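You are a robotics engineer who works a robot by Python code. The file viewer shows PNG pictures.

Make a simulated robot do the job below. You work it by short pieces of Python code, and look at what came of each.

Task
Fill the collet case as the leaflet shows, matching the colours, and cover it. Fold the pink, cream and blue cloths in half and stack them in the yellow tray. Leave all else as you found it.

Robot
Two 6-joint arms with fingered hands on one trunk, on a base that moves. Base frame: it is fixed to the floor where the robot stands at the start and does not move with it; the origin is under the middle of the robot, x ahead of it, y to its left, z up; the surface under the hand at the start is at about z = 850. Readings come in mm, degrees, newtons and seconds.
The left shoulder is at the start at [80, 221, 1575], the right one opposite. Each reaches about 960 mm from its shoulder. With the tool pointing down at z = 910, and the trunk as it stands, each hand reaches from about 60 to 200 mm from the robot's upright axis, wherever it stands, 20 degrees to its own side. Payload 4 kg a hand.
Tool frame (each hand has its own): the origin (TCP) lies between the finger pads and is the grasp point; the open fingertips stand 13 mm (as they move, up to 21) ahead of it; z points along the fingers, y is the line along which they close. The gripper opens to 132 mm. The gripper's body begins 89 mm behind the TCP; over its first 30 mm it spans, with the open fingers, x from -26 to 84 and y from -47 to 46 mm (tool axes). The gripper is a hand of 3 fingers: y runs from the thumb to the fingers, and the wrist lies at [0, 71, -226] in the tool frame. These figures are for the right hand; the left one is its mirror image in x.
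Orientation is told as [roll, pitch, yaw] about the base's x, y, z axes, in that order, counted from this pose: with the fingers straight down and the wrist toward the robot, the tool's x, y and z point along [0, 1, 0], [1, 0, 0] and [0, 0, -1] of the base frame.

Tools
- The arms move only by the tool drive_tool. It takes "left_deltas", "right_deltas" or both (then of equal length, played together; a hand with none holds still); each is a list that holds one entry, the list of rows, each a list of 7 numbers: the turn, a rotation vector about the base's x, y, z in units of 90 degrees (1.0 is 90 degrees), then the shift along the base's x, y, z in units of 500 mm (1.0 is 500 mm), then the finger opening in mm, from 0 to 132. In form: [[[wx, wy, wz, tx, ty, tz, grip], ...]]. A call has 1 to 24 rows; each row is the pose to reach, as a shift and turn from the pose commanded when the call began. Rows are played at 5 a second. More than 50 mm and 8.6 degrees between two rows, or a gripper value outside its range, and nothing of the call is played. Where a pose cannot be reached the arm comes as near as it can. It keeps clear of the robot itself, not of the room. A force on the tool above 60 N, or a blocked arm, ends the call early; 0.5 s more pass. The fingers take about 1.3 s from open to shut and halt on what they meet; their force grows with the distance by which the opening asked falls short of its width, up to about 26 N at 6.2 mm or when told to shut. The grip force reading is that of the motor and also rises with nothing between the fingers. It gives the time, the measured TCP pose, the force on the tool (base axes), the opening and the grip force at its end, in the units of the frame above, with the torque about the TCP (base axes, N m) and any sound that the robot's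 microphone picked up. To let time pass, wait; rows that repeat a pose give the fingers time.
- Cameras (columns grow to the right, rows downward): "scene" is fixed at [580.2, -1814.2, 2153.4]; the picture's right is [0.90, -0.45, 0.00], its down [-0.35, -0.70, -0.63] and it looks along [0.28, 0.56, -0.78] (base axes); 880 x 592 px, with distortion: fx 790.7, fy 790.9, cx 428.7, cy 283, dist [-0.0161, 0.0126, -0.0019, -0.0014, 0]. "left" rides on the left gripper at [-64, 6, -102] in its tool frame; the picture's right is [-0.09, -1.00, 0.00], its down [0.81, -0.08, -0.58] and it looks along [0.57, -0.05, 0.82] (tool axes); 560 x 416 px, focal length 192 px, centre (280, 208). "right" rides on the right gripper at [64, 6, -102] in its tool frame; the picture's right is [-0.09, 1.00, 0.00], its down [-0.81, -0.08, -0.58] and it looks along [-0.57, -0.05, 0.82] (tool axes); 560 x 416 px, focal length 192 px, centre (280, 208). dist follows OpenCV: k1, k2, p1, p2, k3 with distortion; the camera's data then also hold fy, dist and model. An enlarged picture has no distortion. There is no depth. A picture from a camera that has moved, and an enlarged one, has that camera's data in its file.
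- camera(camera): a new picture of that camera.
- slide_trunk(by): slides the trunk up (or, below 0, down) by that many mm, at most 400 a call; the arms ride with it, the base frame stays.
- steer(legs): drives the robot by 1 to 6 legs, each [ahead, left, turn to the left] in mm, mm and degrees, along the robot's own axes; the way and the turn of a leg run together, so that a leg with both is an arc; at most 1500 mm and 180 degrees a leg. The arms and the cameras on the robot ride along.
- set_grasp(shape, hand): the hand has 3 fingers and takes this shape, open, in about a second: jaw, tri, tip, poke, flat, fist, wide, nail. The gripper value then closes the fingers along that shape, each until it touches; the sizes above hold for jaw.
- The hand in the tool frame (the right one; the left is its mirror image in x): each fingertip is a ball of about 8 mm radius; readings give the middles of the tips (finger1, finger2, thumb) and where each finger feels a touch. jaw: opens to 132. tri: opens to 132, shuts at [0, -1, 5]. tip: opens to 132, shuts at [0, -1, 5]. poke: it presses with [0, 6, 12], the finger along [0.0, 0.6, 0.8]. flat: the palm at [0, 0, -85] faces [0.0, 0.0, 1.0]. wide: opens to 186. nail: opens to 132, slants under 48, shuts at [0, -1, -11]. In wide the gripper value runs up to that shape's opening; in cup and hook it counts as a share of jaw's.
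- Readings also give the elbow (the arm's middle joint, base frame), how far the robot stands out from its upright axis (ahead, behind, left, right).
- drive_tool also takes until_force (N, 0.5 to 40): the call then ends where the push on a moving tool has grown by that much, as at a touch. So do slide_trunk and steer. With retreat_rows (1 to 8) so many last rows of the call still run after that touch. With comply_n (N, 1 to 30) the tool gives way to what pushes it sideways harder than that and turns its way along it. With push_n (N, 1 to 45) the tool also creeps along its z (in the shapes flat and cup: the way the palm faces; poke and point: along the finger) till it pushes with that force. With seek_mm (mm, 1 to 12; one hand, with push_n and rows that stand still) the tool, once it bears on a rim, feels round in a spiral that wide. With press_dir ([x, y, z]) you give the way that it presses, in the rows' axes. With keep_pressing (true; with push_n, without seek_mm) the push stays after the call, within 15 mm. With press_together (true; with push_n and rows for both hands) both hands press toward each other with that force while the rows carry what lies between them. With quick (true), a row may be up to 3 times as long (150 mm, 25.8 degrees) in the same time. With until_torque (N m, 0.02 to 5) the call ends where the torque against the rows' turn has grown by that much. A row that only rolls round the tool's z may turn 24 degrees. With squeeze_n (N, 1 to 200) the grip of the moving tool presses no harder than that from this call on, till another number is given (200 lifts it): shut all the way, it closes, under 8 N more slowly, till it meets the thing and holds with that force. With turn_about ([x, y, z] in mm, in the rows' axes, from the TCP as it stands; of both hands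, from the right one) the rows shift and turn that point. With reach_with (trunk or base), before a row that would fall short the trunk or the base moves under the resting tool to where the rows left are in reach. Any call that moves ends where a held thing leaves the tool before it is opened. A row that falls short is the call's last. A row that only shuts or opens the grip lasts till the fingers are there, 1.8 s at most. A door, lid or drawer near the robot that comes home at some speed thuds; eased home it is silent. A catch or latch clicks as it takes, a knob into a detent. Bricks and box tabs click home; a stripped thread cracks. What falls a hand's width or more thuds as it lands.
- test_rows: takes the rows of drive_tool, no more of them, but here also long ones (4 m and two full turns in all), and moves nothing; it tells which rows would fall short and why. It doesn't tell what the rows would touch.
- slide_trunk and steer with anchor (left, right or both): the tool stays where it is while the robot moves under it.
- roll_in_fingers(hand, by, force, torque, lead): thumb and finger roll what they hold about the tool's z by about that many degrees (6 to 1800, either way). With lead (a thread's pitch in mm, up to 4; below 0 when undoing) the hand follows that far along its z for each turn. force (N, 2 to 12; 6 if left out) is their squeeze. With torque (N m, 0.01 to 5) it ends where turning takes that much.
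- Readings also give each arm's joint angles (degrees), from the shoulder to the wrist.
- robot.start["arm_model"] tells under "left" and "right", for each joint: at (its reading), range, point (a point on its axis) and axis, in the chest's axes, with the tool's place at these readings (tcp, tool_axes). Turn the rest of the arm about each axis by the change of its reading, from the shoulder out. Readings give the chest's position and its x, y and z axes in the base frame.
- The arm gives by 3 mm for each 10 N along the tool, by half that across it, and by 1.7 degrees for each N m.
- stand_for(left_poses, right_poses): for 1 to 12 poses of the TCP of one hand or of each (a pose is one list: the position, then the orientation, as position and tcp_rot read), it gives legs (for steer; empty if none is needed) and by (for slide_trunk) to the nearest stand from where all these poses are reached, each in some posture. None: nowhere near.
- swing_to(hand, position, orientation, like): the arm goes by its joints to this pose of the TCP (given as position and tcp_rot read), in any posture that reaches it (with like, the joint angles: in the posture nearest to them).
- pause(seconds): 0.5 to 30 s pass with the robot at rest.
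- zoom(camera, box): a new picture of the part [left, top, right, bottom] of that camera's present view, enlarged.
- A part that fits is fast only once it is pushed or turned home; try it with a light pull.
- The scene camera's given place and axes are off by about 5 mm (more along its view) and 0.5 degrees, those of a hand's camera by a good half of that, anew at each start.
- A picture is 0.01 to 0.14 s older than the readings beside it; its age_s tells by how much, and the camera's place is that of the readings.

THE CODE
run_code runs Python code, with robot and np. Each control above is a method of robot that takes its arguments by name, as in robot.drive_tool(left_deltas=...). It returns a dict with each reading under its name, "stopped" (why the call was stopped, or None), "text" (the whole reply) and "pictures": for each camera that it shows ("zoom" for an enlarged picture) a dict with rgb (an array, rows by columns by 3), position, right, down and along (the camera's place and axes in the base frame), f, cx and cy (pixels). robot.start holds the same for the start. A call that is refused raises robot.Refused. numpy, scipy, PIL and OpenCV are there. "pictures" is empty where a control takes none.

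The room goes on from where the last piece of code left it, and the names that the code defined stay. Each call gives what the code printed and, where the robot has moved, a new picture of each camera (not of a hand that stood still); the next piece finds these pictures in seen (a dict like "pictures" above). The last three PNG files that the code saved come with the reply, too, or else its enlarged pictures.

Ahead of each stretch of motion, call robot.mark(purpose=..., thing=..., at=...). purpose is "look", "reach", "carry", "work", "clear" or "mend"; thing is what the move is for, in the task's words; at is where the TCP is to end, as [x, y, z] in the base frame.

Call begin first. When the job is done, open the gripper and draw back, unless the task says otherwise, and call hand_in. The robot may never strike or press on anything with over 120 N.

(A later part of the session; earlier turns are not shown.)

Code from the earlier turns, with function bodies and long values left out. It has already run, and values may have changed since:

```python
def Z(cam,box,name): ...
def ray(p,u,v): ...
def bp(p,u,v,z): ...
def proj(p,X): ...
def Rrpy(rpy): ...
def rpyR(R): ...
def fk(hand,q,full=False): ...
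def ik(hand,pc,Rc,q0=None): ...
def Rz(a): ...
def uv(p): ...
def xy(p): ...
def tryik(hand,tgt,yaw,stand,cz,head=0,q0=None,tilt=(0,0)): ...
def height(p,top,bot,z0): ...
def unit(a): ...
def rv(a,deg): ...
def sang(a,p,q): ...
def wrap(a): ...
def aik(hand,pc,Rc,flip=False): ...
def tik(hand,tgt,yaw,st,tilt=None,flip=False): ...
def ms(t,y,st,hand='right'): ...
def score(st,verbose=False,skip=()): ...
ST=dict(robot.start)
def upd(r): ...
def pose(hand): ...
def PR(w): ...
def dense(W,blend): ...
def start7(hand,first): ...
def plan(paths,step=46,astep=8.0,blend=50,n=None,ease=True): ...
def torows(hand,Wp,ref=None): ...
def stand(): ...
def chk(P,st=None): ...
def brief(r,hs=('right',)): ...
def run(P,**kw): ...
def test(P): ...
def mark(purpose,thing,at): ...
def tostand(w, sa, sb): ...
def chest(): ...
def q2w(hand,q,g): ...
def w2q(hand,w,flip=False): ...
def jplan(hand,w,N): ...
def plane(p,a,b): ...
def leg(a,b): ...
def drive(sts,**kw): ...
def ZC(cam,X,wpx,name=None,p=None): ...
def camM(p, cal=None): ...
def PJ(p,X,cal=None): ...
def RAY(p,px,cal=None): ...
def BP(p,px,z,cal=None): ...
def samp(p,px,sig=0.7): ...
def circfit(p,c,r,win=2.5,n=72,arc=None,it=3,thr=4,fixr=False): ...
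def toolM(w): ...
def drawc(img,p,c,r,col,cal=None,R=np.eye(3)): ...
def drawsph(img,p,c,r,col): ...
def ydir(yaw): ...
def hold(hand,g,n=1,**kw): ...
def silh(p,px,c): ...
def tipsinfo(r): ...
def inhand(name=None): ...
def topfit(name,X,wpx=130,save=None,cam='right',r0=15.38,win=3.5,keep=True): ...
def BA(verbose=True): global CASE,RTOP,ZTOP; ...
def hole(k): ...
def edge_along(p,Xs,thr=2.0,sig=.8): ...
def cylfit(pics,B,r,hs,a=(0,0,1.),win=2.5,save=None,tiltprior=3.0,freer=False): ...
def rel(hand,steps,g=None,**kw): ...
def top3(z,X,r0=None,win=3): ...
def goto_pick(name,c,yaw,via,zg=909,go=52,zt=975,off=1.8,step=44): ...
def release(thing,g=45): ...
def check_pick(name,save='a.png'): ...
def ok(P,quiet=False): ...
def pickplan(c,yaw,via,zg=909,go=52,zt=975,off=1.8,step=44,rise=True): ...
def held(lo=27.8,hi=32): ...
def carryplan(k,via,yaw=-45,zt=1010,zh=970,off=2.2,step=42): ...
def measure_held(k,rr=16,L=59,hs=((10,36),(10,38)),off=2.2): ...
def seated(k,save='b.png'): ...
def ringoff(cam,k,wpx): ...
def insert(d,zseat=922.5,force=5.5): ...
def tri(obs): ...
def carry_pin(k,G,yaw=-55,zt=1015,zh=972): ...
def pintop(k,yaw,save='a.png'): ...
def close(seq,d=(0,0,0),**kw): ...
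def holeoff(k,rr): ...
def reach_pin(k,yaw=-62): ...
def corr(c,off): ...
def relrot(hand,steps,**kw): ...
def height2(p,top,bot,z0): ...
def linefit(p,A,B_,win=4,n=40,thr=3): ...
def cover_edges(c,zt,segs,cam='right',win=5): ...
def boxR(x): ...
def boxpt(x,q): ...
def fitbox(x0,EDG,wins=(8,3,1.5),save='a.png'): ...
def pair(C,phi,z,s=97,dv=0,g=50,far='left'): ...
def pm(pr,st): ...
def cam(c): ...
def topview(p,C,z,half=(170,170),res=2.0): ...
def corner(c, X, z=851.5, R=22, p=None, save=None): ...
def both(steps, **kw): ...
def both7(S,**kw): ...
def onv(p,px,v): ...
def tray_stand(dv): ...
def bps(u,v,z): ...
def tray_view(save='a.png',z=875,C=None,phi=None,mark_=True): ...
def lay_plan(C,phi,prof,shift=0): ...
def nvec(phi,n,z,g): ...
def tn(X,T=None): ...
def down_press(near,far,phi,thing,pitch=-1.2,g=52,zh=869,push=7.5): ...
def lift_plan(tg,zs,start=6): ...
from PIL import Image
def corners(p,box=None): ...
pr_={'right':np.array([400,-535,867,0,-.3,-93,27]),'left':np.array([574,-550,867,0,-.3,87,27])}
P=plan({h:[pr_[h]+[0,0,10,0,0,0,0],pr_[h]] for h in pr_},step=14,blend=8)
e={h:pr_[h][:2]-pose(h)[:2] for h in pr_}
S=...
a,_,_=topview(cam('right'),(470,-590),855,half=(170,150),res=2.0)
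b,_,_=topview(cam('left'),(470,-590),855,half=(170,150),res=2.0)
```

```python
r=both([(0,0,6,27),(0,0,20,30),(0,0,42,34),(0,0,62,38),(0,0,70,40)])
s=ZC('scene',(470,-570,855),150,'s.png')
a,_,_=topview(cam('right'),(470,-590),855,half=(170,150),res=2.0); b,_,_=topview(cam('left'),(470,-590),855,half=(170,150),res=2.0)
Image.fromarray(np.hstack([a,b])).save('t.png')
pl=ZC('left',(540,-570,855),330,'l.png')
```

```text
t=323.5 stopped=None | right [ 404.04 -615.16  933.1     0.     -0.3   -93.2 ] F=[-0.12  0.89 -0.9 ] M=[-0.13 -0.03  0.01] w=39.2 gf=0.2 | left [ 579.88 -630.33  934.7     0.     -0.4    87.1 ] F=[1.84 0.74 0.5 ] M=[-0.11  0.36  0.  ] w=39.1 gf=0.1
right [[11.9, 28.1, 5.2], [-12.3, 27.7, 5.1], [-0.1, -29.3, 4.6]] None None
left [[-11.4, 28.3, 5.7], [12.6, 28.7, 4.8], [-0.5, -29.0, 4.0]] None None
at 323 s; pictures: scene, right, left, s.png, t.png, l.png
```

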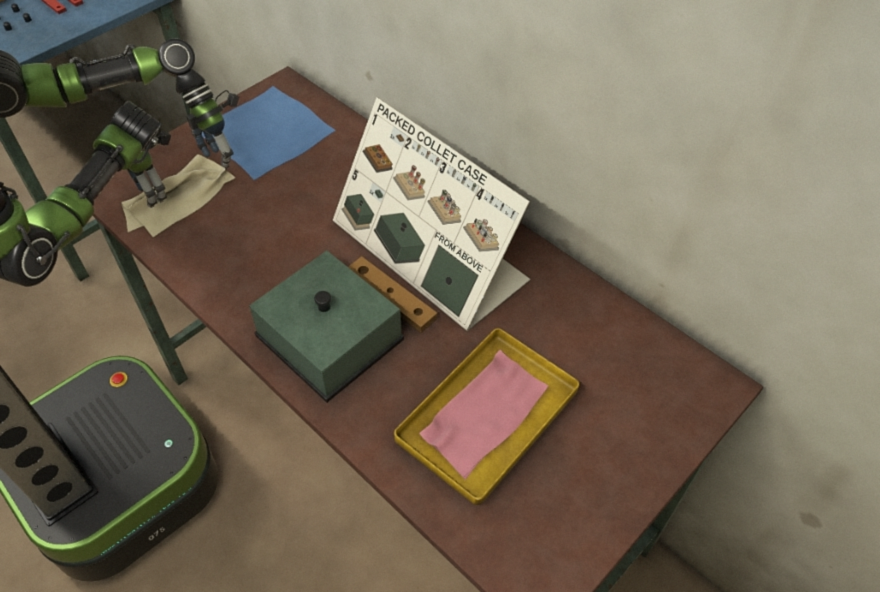

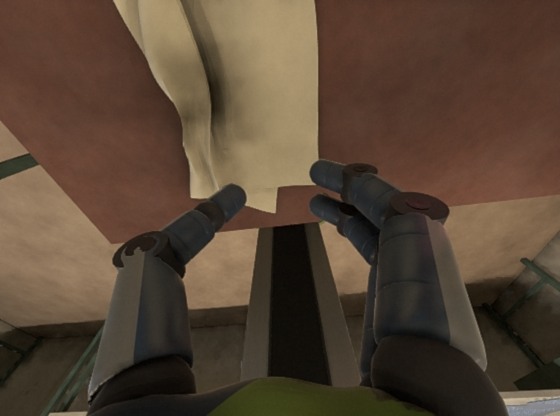

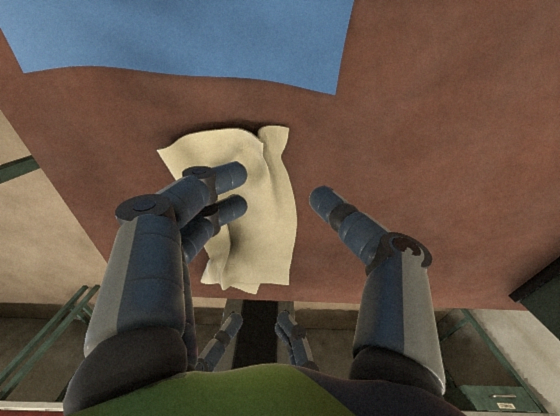

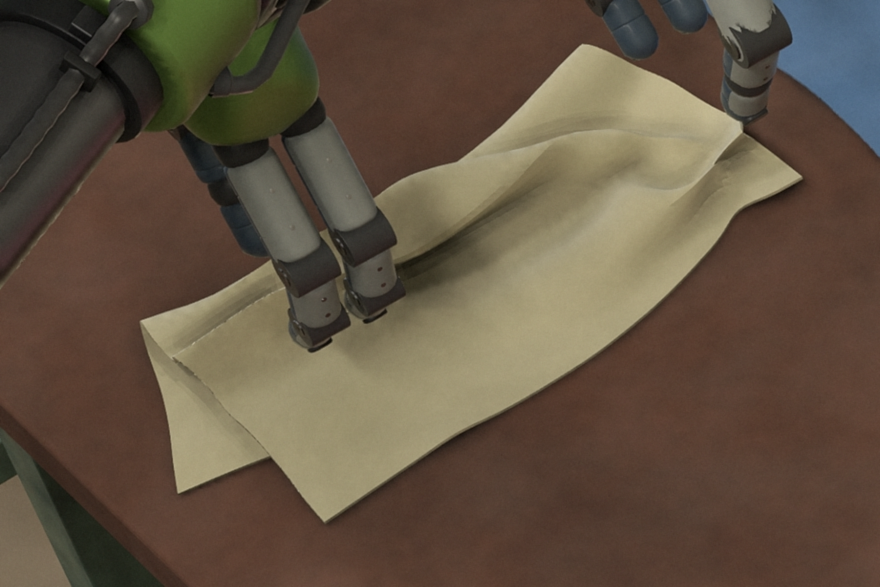

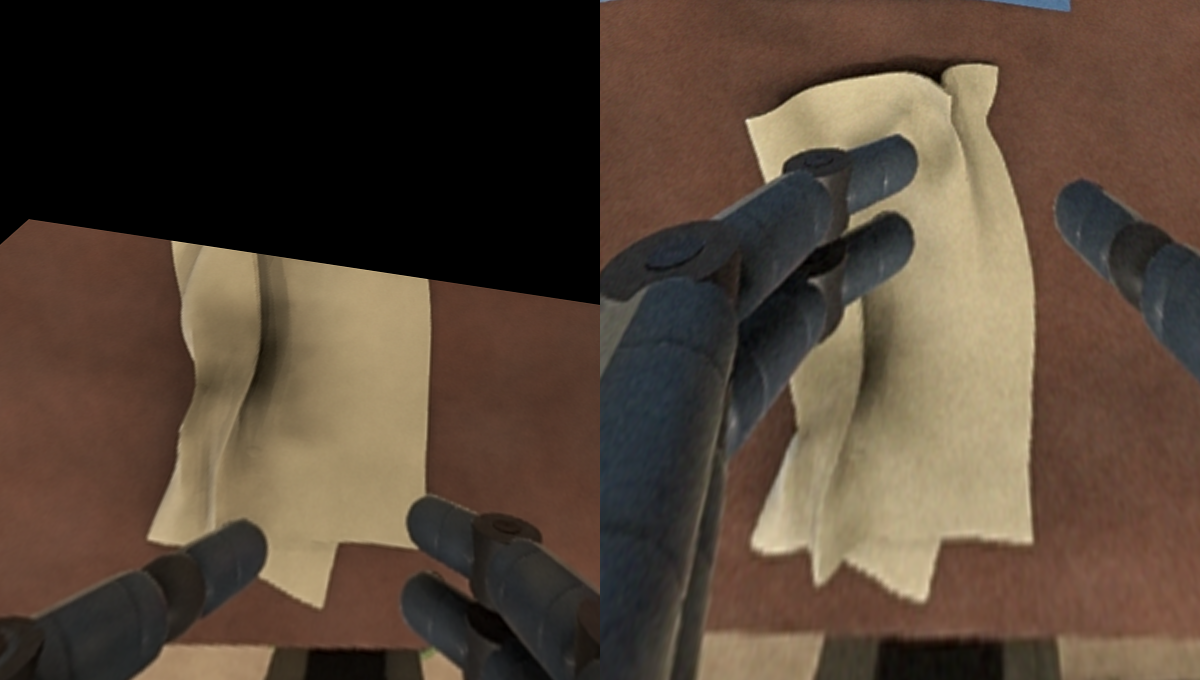

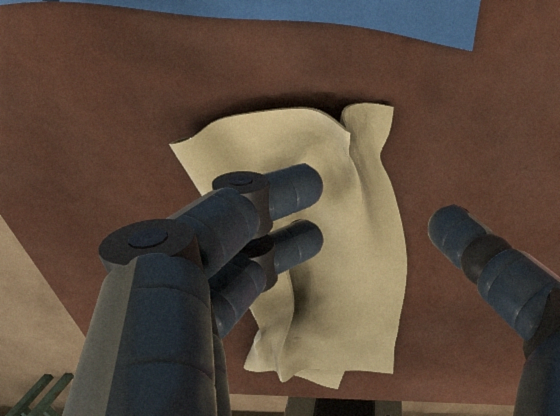

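```python
s1=ZC('scene',(575,-590,860),62,'s.png')
s2=ZC('scene',(385,-580,860),75,'s2.png')
pl=ZC('left',(585,-600,860),130,'l.png')
```

```text
at 323 s; pictures: s.png, s2.png, l.png
```

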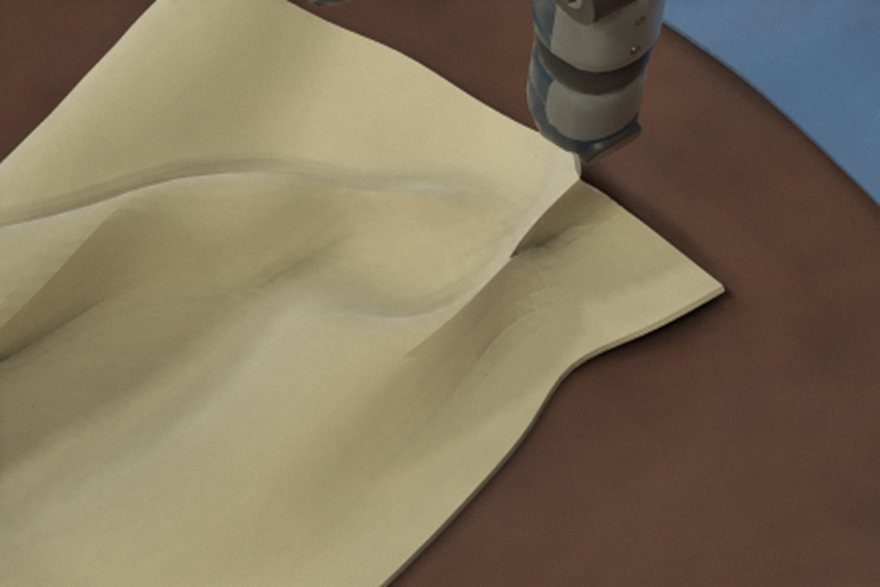

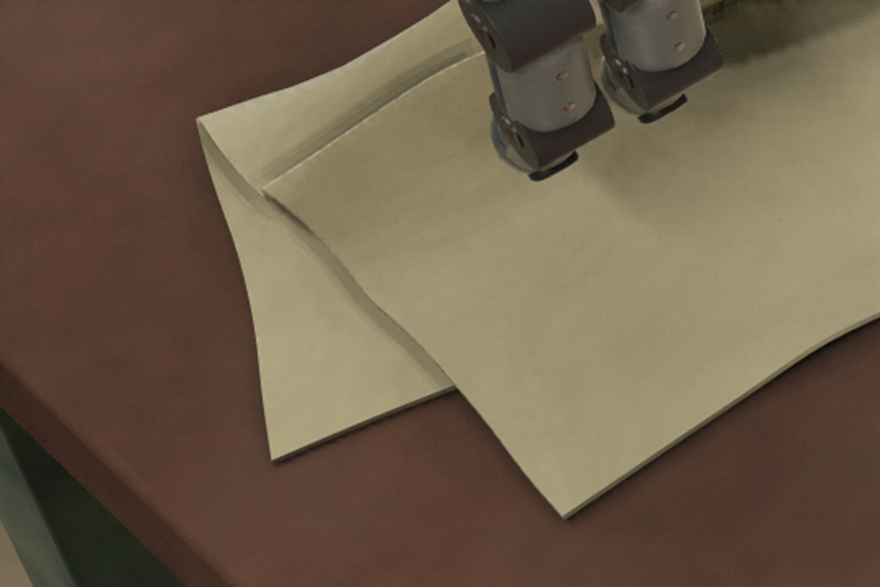

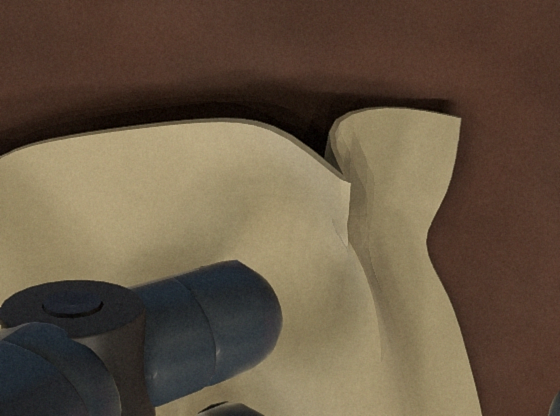

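```python
print('far corner',BP(pl,(461,118),853),'notch',BP(pl,(428,235),853),'ridge1',BP(pl,(340,125),862),'ridge2',BP(pl,(350,185),870))
prw=cam('right'); print('tn',BP(s2,(565,517),853))
pr_={'right':np.array([392,-622,867,0,-1.0,-91,34]),'left':np.array([591,-603,868.5,0,0,89,32])}
# left: lean 5 deg onto the thumb (rotation about +u)
from scipy.spatial.transform import Rotation as Rot
```

```text
far corner [[ 606.02 -639.25  853.  ]] notch [[ 580.34 -633.61  853.  ]] ridge1 [[ 605.4  -614.45  862.  ]] ridge2 [[ 595.86 -617.1   870.  ]]
tn [[ 367.17 -652.38  853.  ]]
at 323 s; pictures: none, as the robot has not moved
```

```python
pr_={'right':np.array([393,-619,867,0,-1.0,-91,34]),'left':np.array([593,-604,868,0,-5,89,32])}
P=plan({h:[pr_[h]+[0,0,22,0,0,0,0],pr_[h]] for h in pr_},step=24,blend=12); chk(P)
P2={'right':np.array([pr_['right']+[0,-12,0,0,0,0,0]]),'left':np.array([pr_['left']+[0,-48,0,0,0,0,0]])}; chk(P2)
if ok(P) and ok(P2):
    mark('mend','cream cloth',pr_['right']); r=run(P)
    e={h:pr_[h][:2]-pose(h)[:2] for h in pr_}
    r=both({h:[(e[h][0],e[h][1],0,pr_[h][6])]*5 for h in pr_},push_n=3.5)
s=ZC('scene',(490,-600,855),150,'s.png')
pl=ZC('left',(585,-600,860),200,'l.png')
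```

```text
right 5 rows; min joint margin 38.6, min reach margin 161.8 end q [-26.58  -7.17   0.    90.53  37.83 -69.83 105.2 ]
left 5 rows; min joint margin 39.1, min reach margin 42.0 end q [-17.34  24.04   0.    51.45  35.89 -67.08  97.8 ]
right 1 rows; min joint margin 44.0, min reach margin 164.5 end q [-24.62  -7.85   0.    91.2   38.15 -71.01 103.55]
left 1 rows; min joint margin 42.0, min reach margin 27.7 end q [-22.22  28.6    0.    44.01  36.23 -62.   100.13]
t=324.9 stopped=None | right [ 392.99 -619.28  867.2     0.1    -0.8   -90.9 ] F=[-0.15  0.79 -0.2 ] M=[-0.14 -0.    0.01] w=34.7 gf=0.0 | left [ 593.14 -603.49  868.      0.2    -5.1    88.7 ] F=[1.97 1.12 1.  ] M=[-0.19  0.43  0.05] w=32.3 gf=0.1
t=326.3 stopped=None | right [ 392.74 -619.09  865.1     0.1    -0.6   -90.9 ] F=[-0.56  0.83  3.8 ] M=[-0.08  0.02 -0.02] w=35.0 gf=0.1 | left [ 592.94 -604.05  867.8     0.1    -4.9    88.8 ] F=[2.64 1.84 4.6 ] M=[-0.29  0.45  0.06] w=30.7 gf=0.1
right [[12.1, 25.3, 5.3], [-11.9, 26.3, 4.5], [0.2, -26.1, 4.7]] None [-0.07, 0.55, 2.9]
left [[-11.8, 24.0, 5.4], [12.8, 24.3, 4.9], [0.1, -23.8, 4.1]] None [2.21, 2.05, 3.23]
at 326 s; pictures: scene, right, left, s.png, l.png
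```

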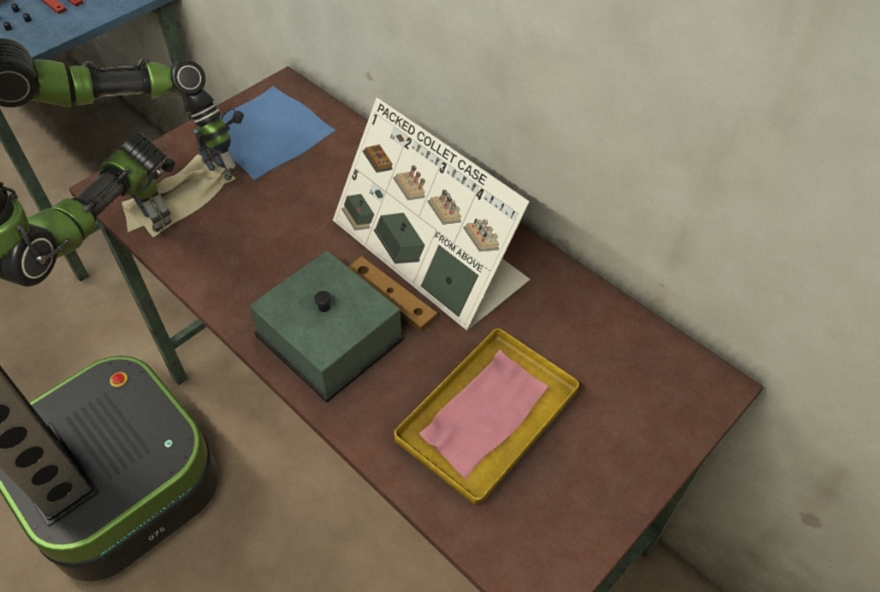

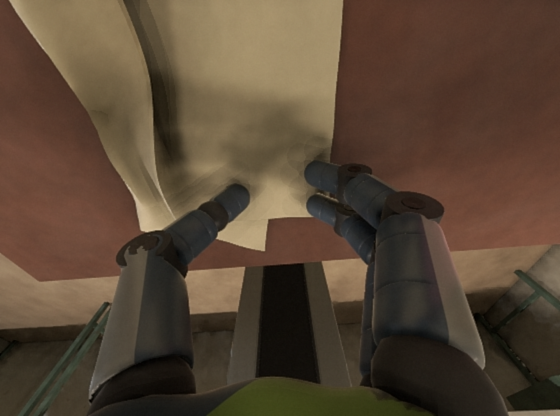

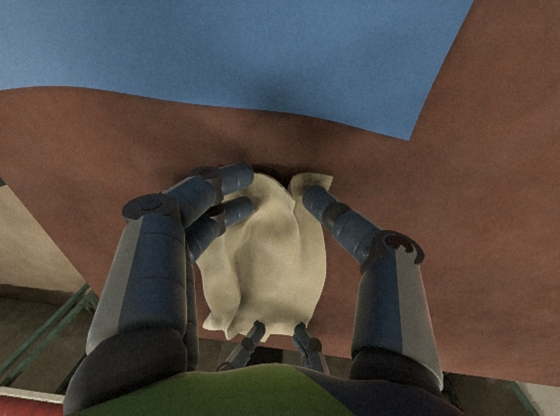

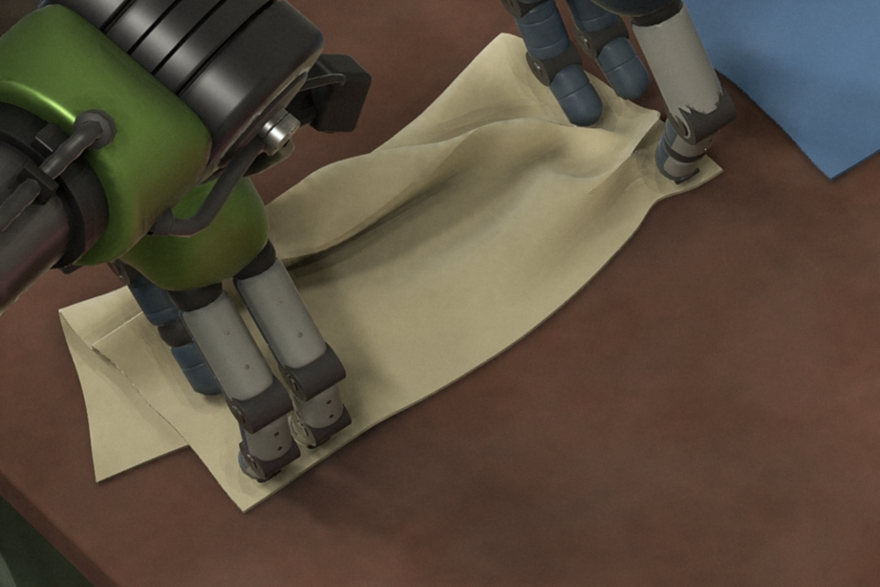

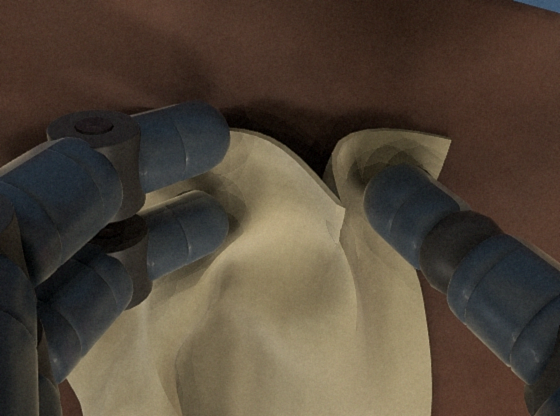

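```python
S={'left':[(0,-d/2,d*.045,32+d) for d in (4,10,17,24,31,38,45,52,56)]}
r=both(S,push_n=3)
s=ZC('scene',(490,-600,855),150,'s.png')
pl=ZC('left',(585,-630,860),260,'l.png')
```

```text
t=328.7 stopped=None | right [ 392.89 -619.57  865.2     0.1    -0.5   -90.9 ] F=[-0.85  0.29  4.1 ] M=[-0.01  0.    0.03] w=34.4 gf=0.1 | left [ 592.86 -632.26  868.7     0.2    -4.8    88.7 ] F=[2.47 0.73 2.5 ] M=[-0.31  0.45  0.07] w=91.3 gf=0.0
right [[12.1, 25.3, 5.3], [-12.4, 24.7, 5.0], [0.1, -27.1, 3.9]] None None
left [[-12.2, 51.4, 4.6], [12.1, 52.6, 4.3], [1.0, -57.8, 4.3]] None None
at 329 s; pictures: scene, left, s.png, l.png
```

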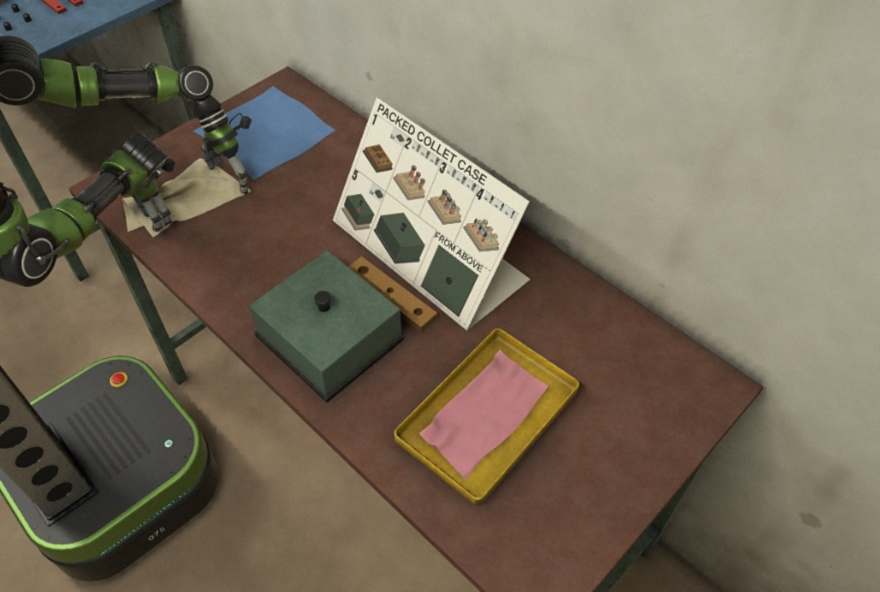

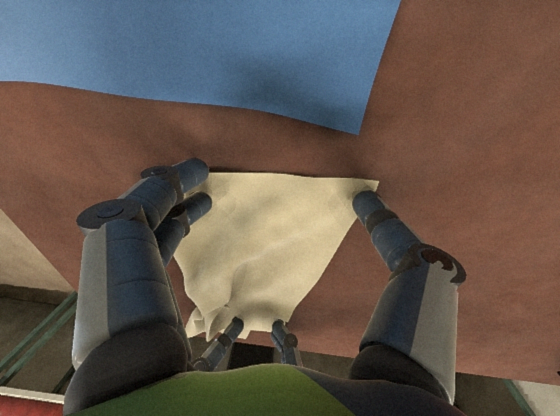

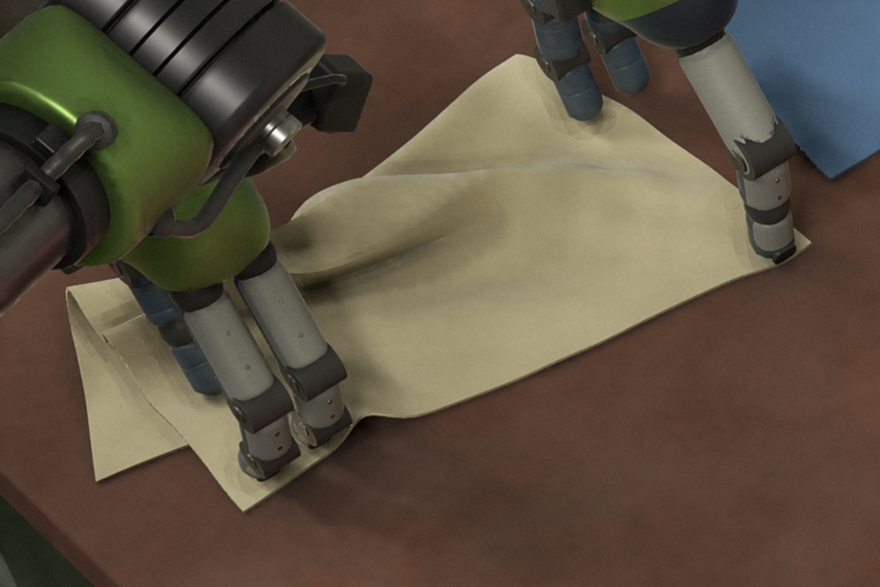

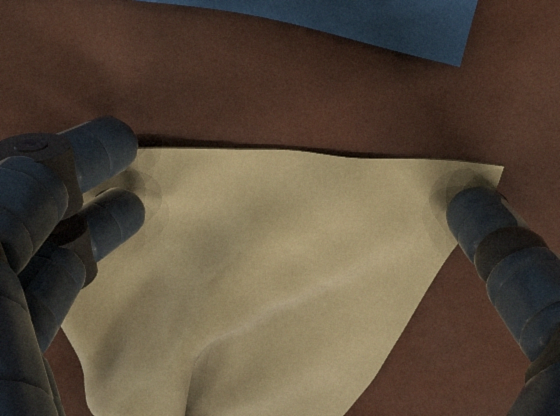

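```python
c=BP(pl,(503,166),853)[0]; h1=BP(pl,(440,275),853)[0]; h2=BP(pl,(372,382),853)[0]; e1=BP(pl,(300,151),856)[0]
print(c,h1,h2,e1)
ph=np.degrees(np.arctan2(c[1]-h2[1],c[0]-h2[0])); print(ph)
```

```text
[ 606.35 -697.94  853.  ] [ 560.65 -691.68  853.  ] [ 492.04 -679.59  853.  ] [ 605.39 -635.73  856.  ]
-9.116213662949088
at 329 s; pictures: none, as the robot has not moved
```

```python
w=pose('left'); t=np.array([582,-660,867,0,-1.2,84,34])
P=plan({'left':[np.r_[w[:2],w[2]+12,w[3:6],88],t+[0,0,14,0,0,0,0],t]},step=22,blend=8); chk(P)
if ok(P):
    r=run(P)
    e=t[:2]-pose('left')[:2]
    r=both({'left':[(e[0],e[1],0,34)]*5},push_n=4)
s=ZC('scene',(490,-620,855),150,'s.png')
pl=ZC('left',(585,-650,860),220,'l.png')
```

```text
left 5 rows; min joint margin 43.4, min reach margin 30.1 end q [-21.78  27.23   0.    45.38  40.89 -64.79  93.69]
t=330.4 stopped=None | left [ 581.55 -659.25  866.1    -0.2    -1.6    84.2 ] F=[2.13 0.96 1.4 ] M=[-0.1   0.41  0.03] w=30.2 gf=0.1
t=332.1 stopped=None | right [ 392.93 -619.16  865.4     0.1    -0.6   -90.9 ] F=[-0.42 -0.6   4.1 ] M=[-0.01  0.03  0.03] w=33.6 gf=0.0 | left [ 581.79 -660.39  865.4    -0.2    -1.3    84.2 ] F=[0.87 1.6  5.6 ] M=[-0.22  0.46 -0.01] w=33.0 gf=0.1
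right [[12.1, 25.3, 5.3], [-12.2, 25.3, 6.3], [0.8, -26.1, 4.0]] None [-0.29, -0.21, 3.41]
left [[-11.7, 25.4, 4.8], [12.0, 24.8, 4.8], [-0.5, -25.0, 4.3]] [None, None, [1.6, -26.9, 14.6]] [0.89, 1.78, 4.0]
at 332 s; pictures: scene, left, s.png, l.png
```

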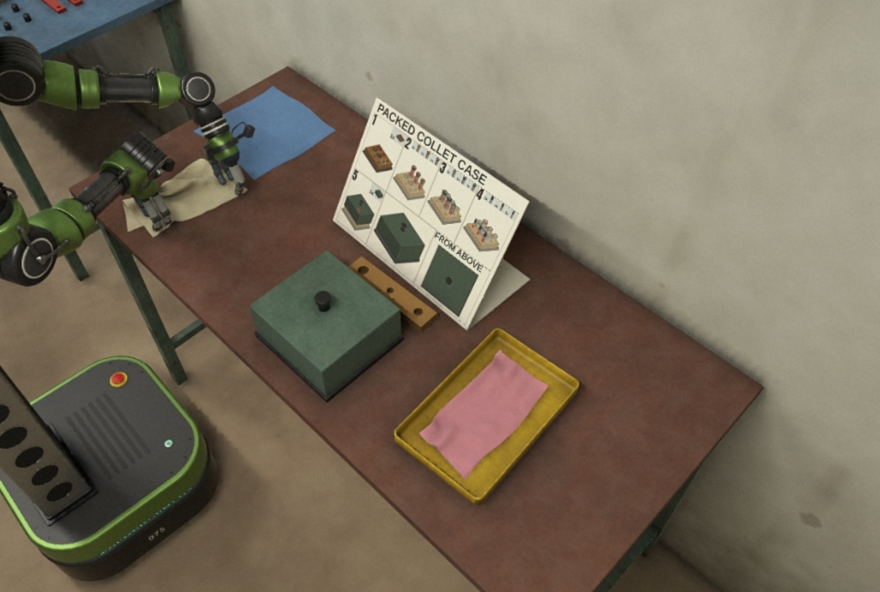

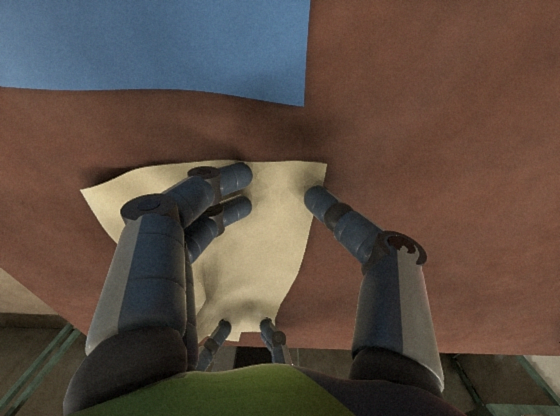

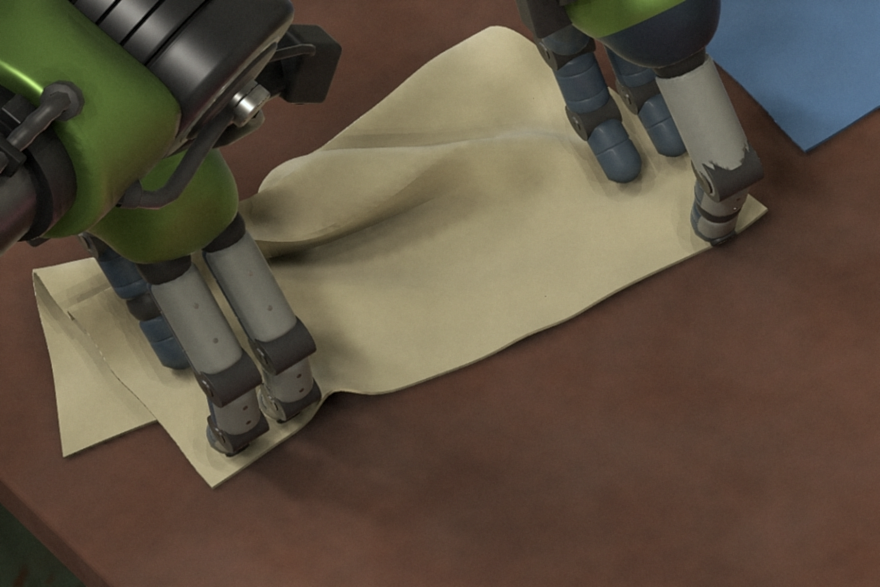

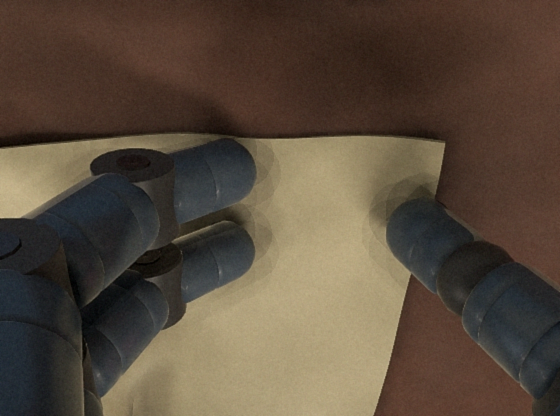

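```python
gs=[34,34,30,26,22,18,14,10,6,3,0,0]
S={'right':[(0,-(34-g)/2*.9,0,0,0,0,g) for g in gs],'left':[(-(34-g)/2*.1,-(34-g)/2*.9,0,-1.0*min(1,(i+1)/2),0,0,g) for i,g in enumerate(gs)]}
r=both7(S,push_n=4.2,squeeze_n=7.5)
s=ZC('scene',(490,-620,855),150,'s.png')
pl=ZC('left',(585,-670,860),220,'l.png')
pr=ZC('right',(390,-630,860),220,'r.png')
```

```text
t=335.1 stopped=None | right [ 392.57 -632.78  863.6     0.1    -0.5   -90.8 ] F=[-0.27  4.43  5.3 ] M=[-0.12 -0.   -0.01] w=9.2 gf=7.5 | left [ 580.45 -674.74  863.7    -0.2    -0.7    84.2 ] F=[2.34 2.79 2.1 ] M=[-0.19  0.45  0.02] w=8.5 gf=7.6
right [[11.9, 9.3, 3.9], [-12.0, 8.0, 3.9], [-0.3, -9.5, 1.9]] None None
left [[-11.4, 8.9, 3.6], [12.4, 7.8, 2.9], [-0.4, -6.2, 1.6]] None None
at 335 s; pictures: scene, right, left, s.png, l.png, r.png
```

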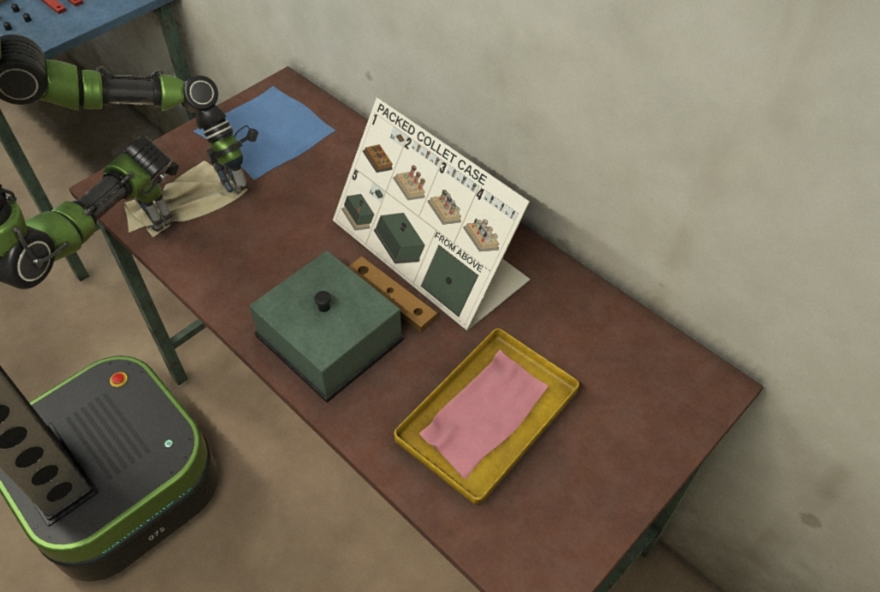

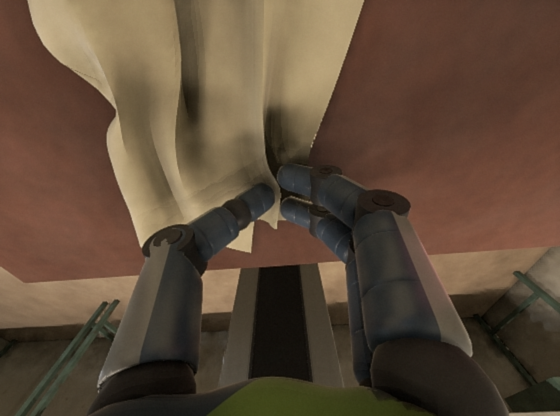

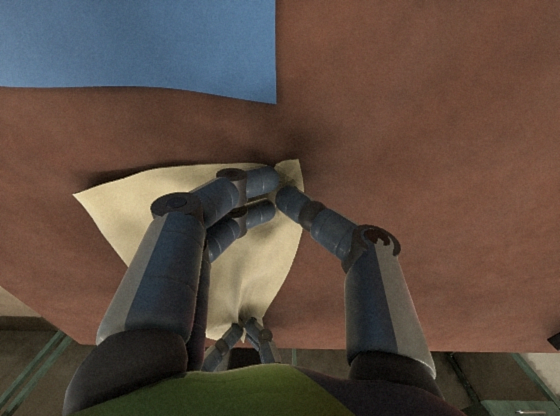

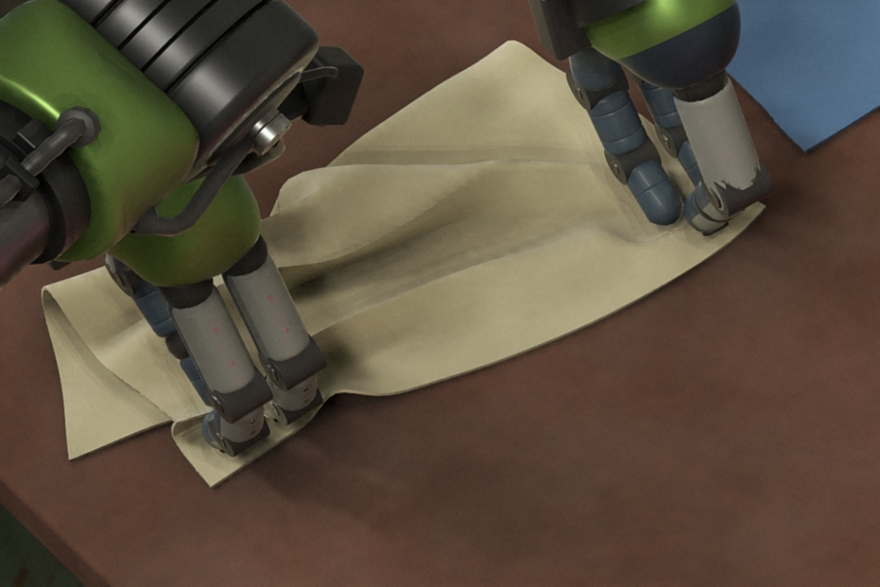

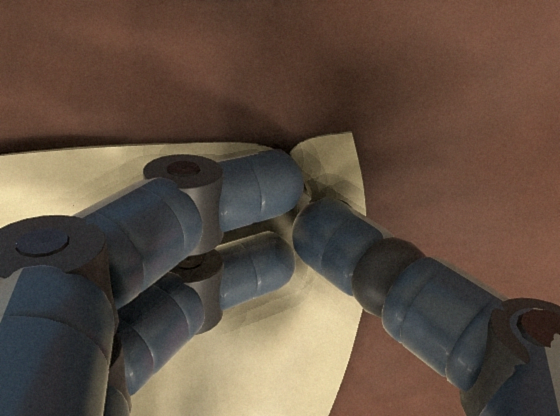

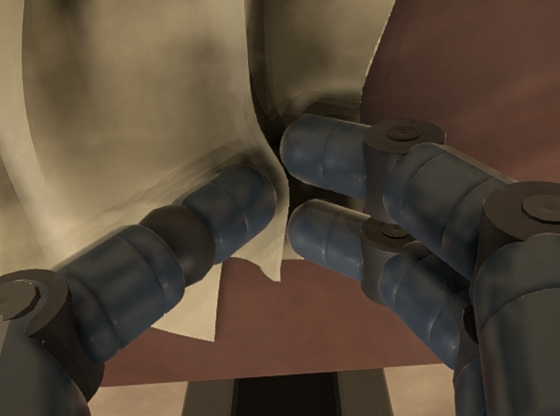

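```python
r=both([(0,0,0,0)]*2,push_n=2,squeeze_n=14)
tg=pair((484,-660),-2,1110,s=97.5,g=0)
tg['right'][3:6]=[0,-.5,-84]; tg['left'][3:6]=[0,-.5,91]
zs=[3,9,17,27,39,53,69,86,104,122,140,160,180,200,218,234,244,248]
P=lift_plan(tg,zs,start=4); chk(P)
if ok(P):
    mark('mend','cream cloth',P['right'][-1]); r=run(P)
s=ZC('scene',(484,-640,980),190,'s.png')
```

```text
t=336.1 stopped=None | right [ 392.31 -633.86  863.6     0.     -0.7   -90.9 ] F=[0.21 2.46 2.  ] M=[-0.09  0.04  0.  ] w=6.0 gf=14.1 | left [ 580.45 -674.74  864.1    -0.2    -0.7    84.2 ] F=[1.52 3.18 3.3 ] M=[-0.15  0.39  0.03] w=4.1 gf=13.9
right [[12.2, 6.8, 3.2], [-11.9, 7.5, 3.6], [-0.2, -7.3, 1.1]] None [-0.61, 2.59, 2.67]
left [[-11.9, 6.0, 1.7], [12.1, 4.9, 2.5], [-0.2, -2.3, 0.4]] None [0.65, 3.53, 3.28]
left 18 rows; min joint margin 20.1, min reach margin 27.3 end q [-22.21  24.4    0.    91.57  34.84 -94.91 126.3 ]
right 18 rows; min joint margin 4.4, min reach margin 164.9 end q [ -19.77   -3.64    0.    128.91   42.08 -110.62  121.14]
t=340.4 stopped=None | left [ 581.47 -664.41 1111.5    -0.1    -0.4    91.1 ] F=[1.84 1.06 0.2 ] M=[-0.14  0.41  0.01] w=0.6 gf=14.0 | right [ 387.55 -657.5  1110.7    -0.1    -0.6   -84.  ] F=[ 0.1  0.6 -0.8] M=[-0.09 -0.    0.02] w=5.5 gf=13.5
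at 340 s; pictures: scene, right, left, s.png
```

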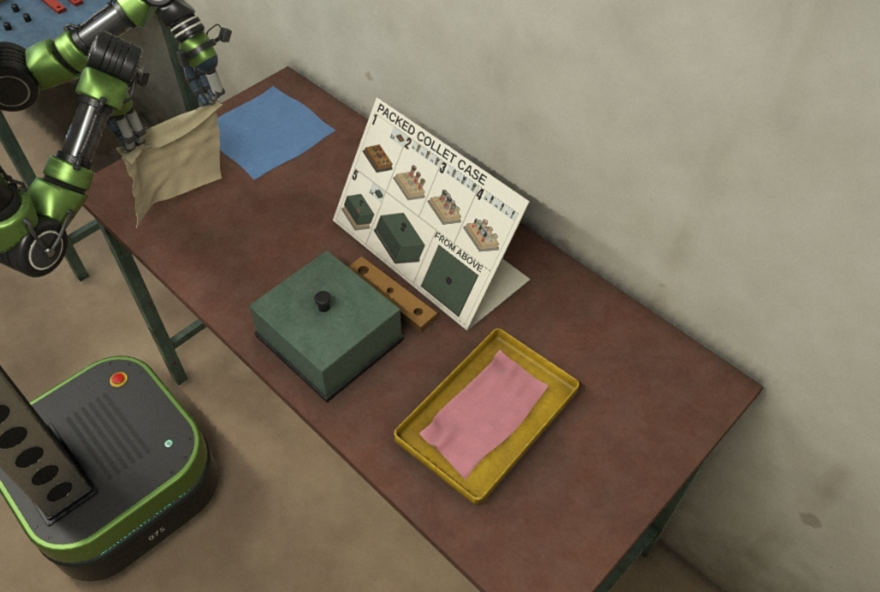

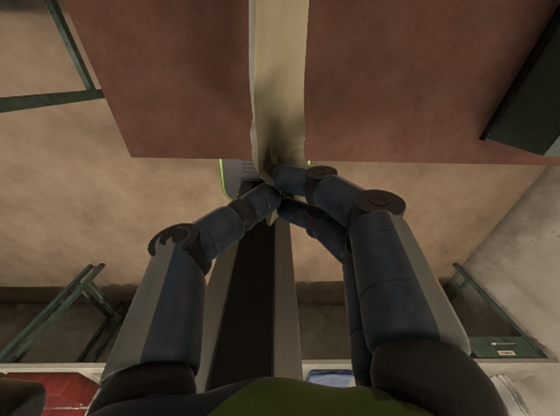

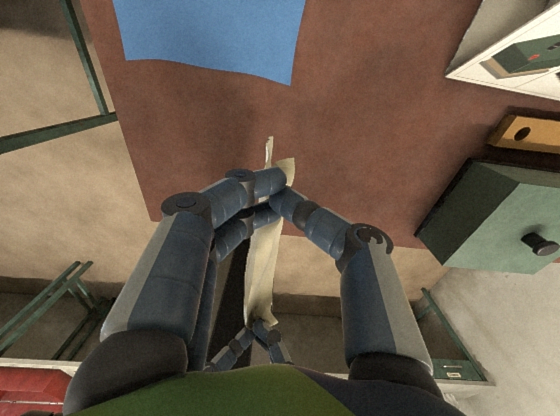

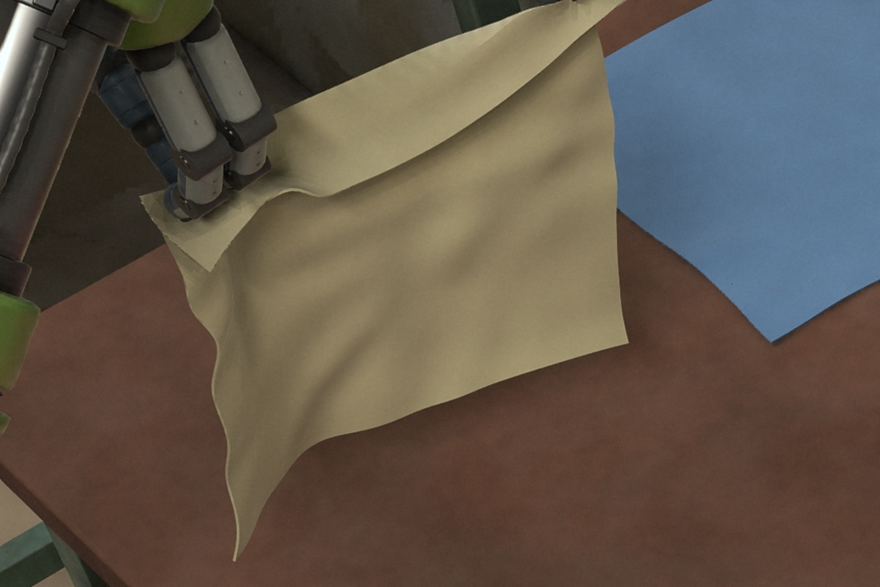

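```python
print(onv(s,(628,343),-662), onv(s,(310,447),-660), onv(s,(235,560),-690))
prof=[(-648,1109),(-615,1106),(-572,1102),(-528,1098),(-486,1094),(-452,1089),(-434,1082),(-434,1073),(-448,1066),(-472,1060),(-499,1051),(-526,1036),(-552,1016),(-578,993),(-603,969),(-627,946),(-650,926),(-671,910),(-690,900),(-704,895),(-711,892),(-712,884),(-711,876),(-710,870)]
W={'left':[],'right':[]}
wl,wr=pose('left'),pose('right')
for i,(v,z) in enumerate(prof):
    f=min(1,i/7); f=f*f*(3-2*f); g=min(1,max(0,(i-8)/10))
    W['left'].append([wl[0]+(574-wl[0])*f,v-3*(1-f),z,0,-.6,91-1*f,0])
    W['right'].append([wr[0]+(380-wr[0])*f,v+3*(1-f),z,0,-.6,-84-6*g,0])
P={h:np.array(W[h]) for h in W}; chk(P); print(ok(P))
```

```text
[[ 560.29 -662.    901.11]] [[ 393.01 -660.    947.49]] [[ 331.57 -690.    940.37]]
left 24 rows; min joint margin 4.8, min reach margin 25.0 end q [-27.11  29.28   0.    42.4   40.81 -56.93 102.  ]
right 24 rows; min joint margin 5.8, min reach margin 184.2 end q [-10.5  -12.66   0.    96.01  39.79 -80.44  91.41]
['left hand would fall short: row 9 (row 9: the arm would meet the other arm; short by 9.0 mm and 0.0 degrees; another posture of the arm reaches the last pose; with reach_with the robot looks for a place from which the rows are in reach)', 'right hand would fall short: row 5, 6, 7, 8, 9 (row 5: the arm would meet the other arm; short by 16.0 mm and 0.0 degrees; another posture of the arm reaches the last pose; with reach_with the robot looks for a place from which the rows are in reach)']
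False
at 343 s; pictures: scene
```

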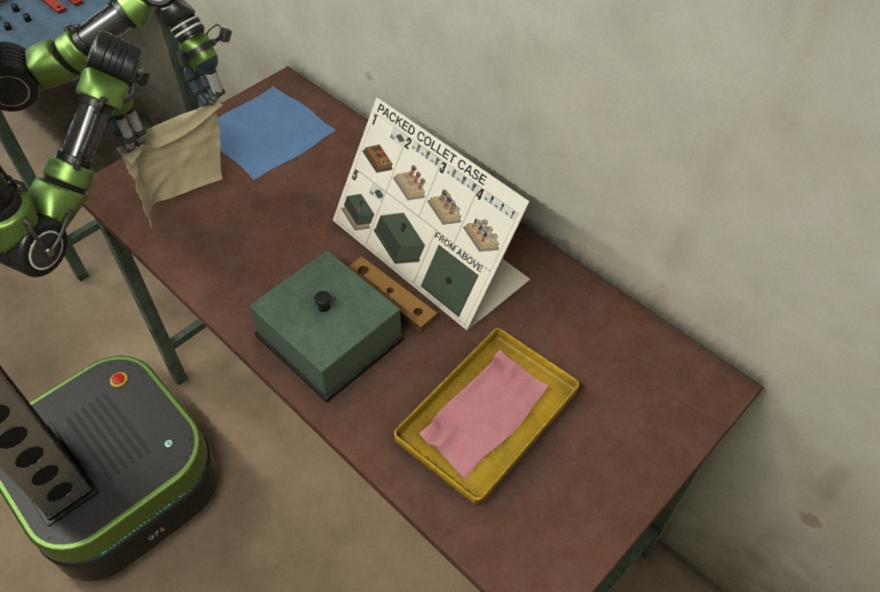

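```python
prof=[(-654,1110),(-634,1106),(-606,1100),(-576,1093),(-550,1086),(-533,1079),(-527,1073),(-530,1067),(-537,1063)]
W={'left':[],'right':[]}
wl,wr=pose('left'),pose('right')
for i,(v,z) in enumerate(prof):
    f=min(1,i/6); f=f*f*(3-2*f)
    W['left'].append([wl[0]+(576-wl[0])*f,v-3*(1-f),z,0,-.6,91-1*f,0])
    W['right'].append([wr[0]+(382-wr[0])*f,v+3*(1-f),z,0,-.6,-84-2*f,0])
P={h:np.array(W[h]) for h in W}; chk(P)
if ok(P):
    mark('mend','cream cloth',P['right'][-1]); r=run(P)
    s=ZC('scene',(484,-540,950),190,'s.png')
```

```text
left 9 rows; min joint margin 13.0, min reach margin 167.8 end q [ -8.4   15.59   0.    96.28  39.07 -99.85 112.91]
right 9 rows; min joint margin 5.1, min reach margin 275.2 end q [-38.63   0.02   0.   116.13  33.03 -92.58 129.99]
t=345.6 stopped=None | left [ 575.59 -536.21 1063.      0.3    -0.6    90.  ] F=[2.07 1.09 1.  ] M=[-0.14  0.42  0.03] w=0.6 gf=13.9 | right [ 381.53 -536.76 1063.1     0.2    -0.7   -85.9 ] F=[-0.12  0.89 -0.4 ] M=[-0.13 -0.02  0.02] w=5.5 gf=14.6
at 346 s; pictures: scene, right, left, s.png
```

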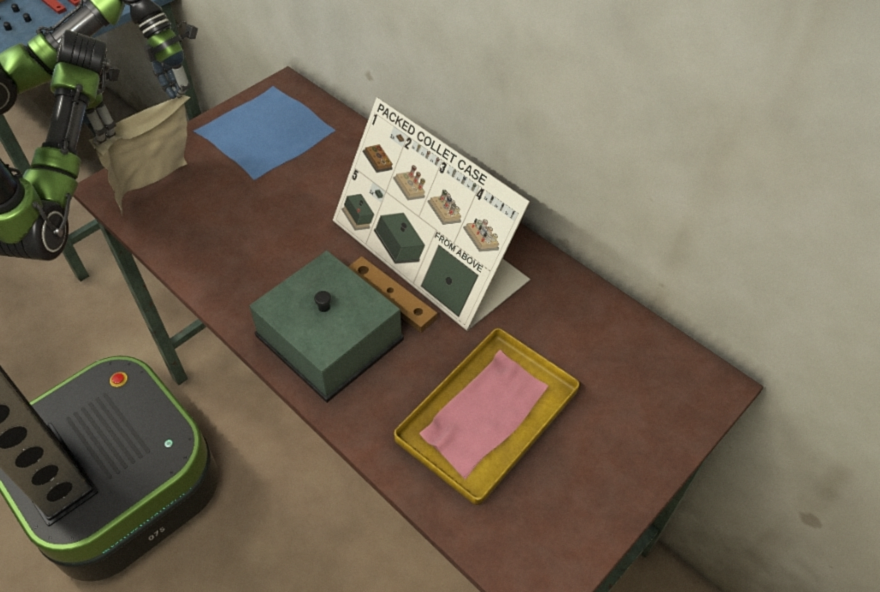

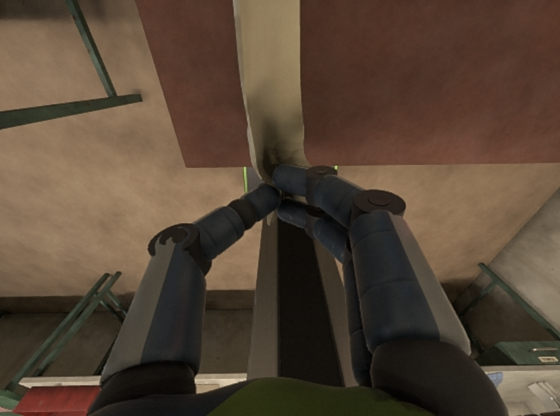

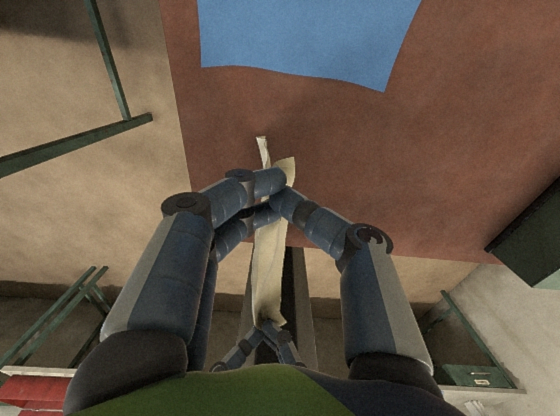

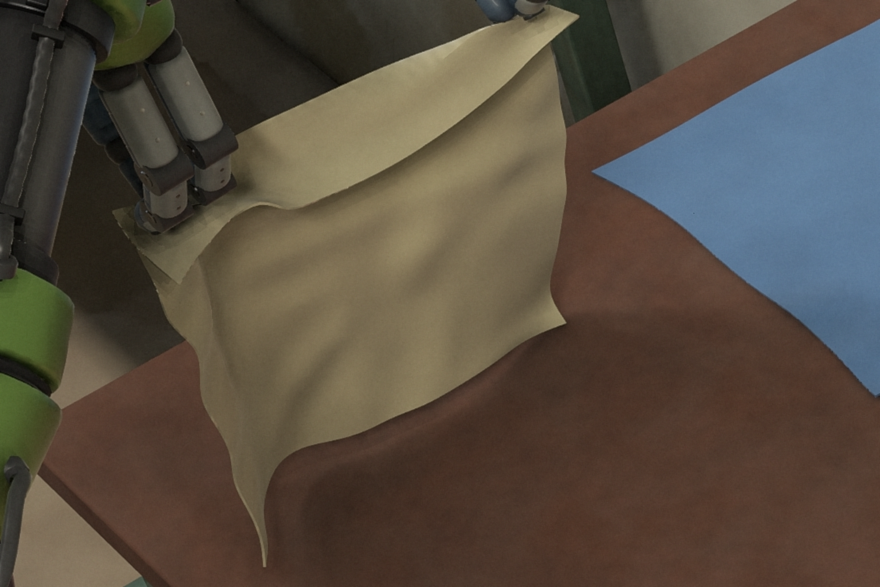

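```python
r=both([(0,-3,-5,0),(0,-9,-14,0),(0,-17,-24,0),(0,-24,-31,0)])
st=stand(); r=drive([(st[0]+2,st[1]-90,-3.3)])
s=ZC('scene',(484,-620,930),190,'s.png')
```

```text
t=348.9 stopped=None | right [ 381.87 -560.35 1032.2     0.2    -0.7   -85.8 ] F=[ 0.26  0.76 -0.2 ] M=[-0.12  0.04  0.02] w=5.5 gf=14.0 | left [ 576.23 -560.44 1031.5     0.1    -0.3    90.1 ] F=[2.   1.21 1.5 ] M=[-0.14  0.41  0.03] w=0.6 gf=13.6
right [[12.1, 5.7, 3.2], [-11.8, 6.3, 2.6], [-0.2, -7.3, 1.1]] None None
left [[-12.0, 4.0, 3.1], [12.2, 4.5, 3.6], [0.0, -3.1, 0.8]] None None
legs [[  7.18 -89.74   0.  ]] stand [  24.93 -681.97   -3.5  1546.4 ]
t=351.0 stopped=None | right [ 383.27 -649.36 1031.8     0.2    -0.8   -85.8 ] F=[ 0.29  0.53 -0.7 ] M=[-0.08  0.04  0.04] w=5.5 gf=13.9 | left [ 577.79 -649.28 1032.      0.1    -0.2    90.1 ] F=[2.41 0.86 1.  ] M=[-0.1   0.47  0.  ] w=0.6 gf=13.8
at 351 s; pictures: scene, right, left, s.png
```

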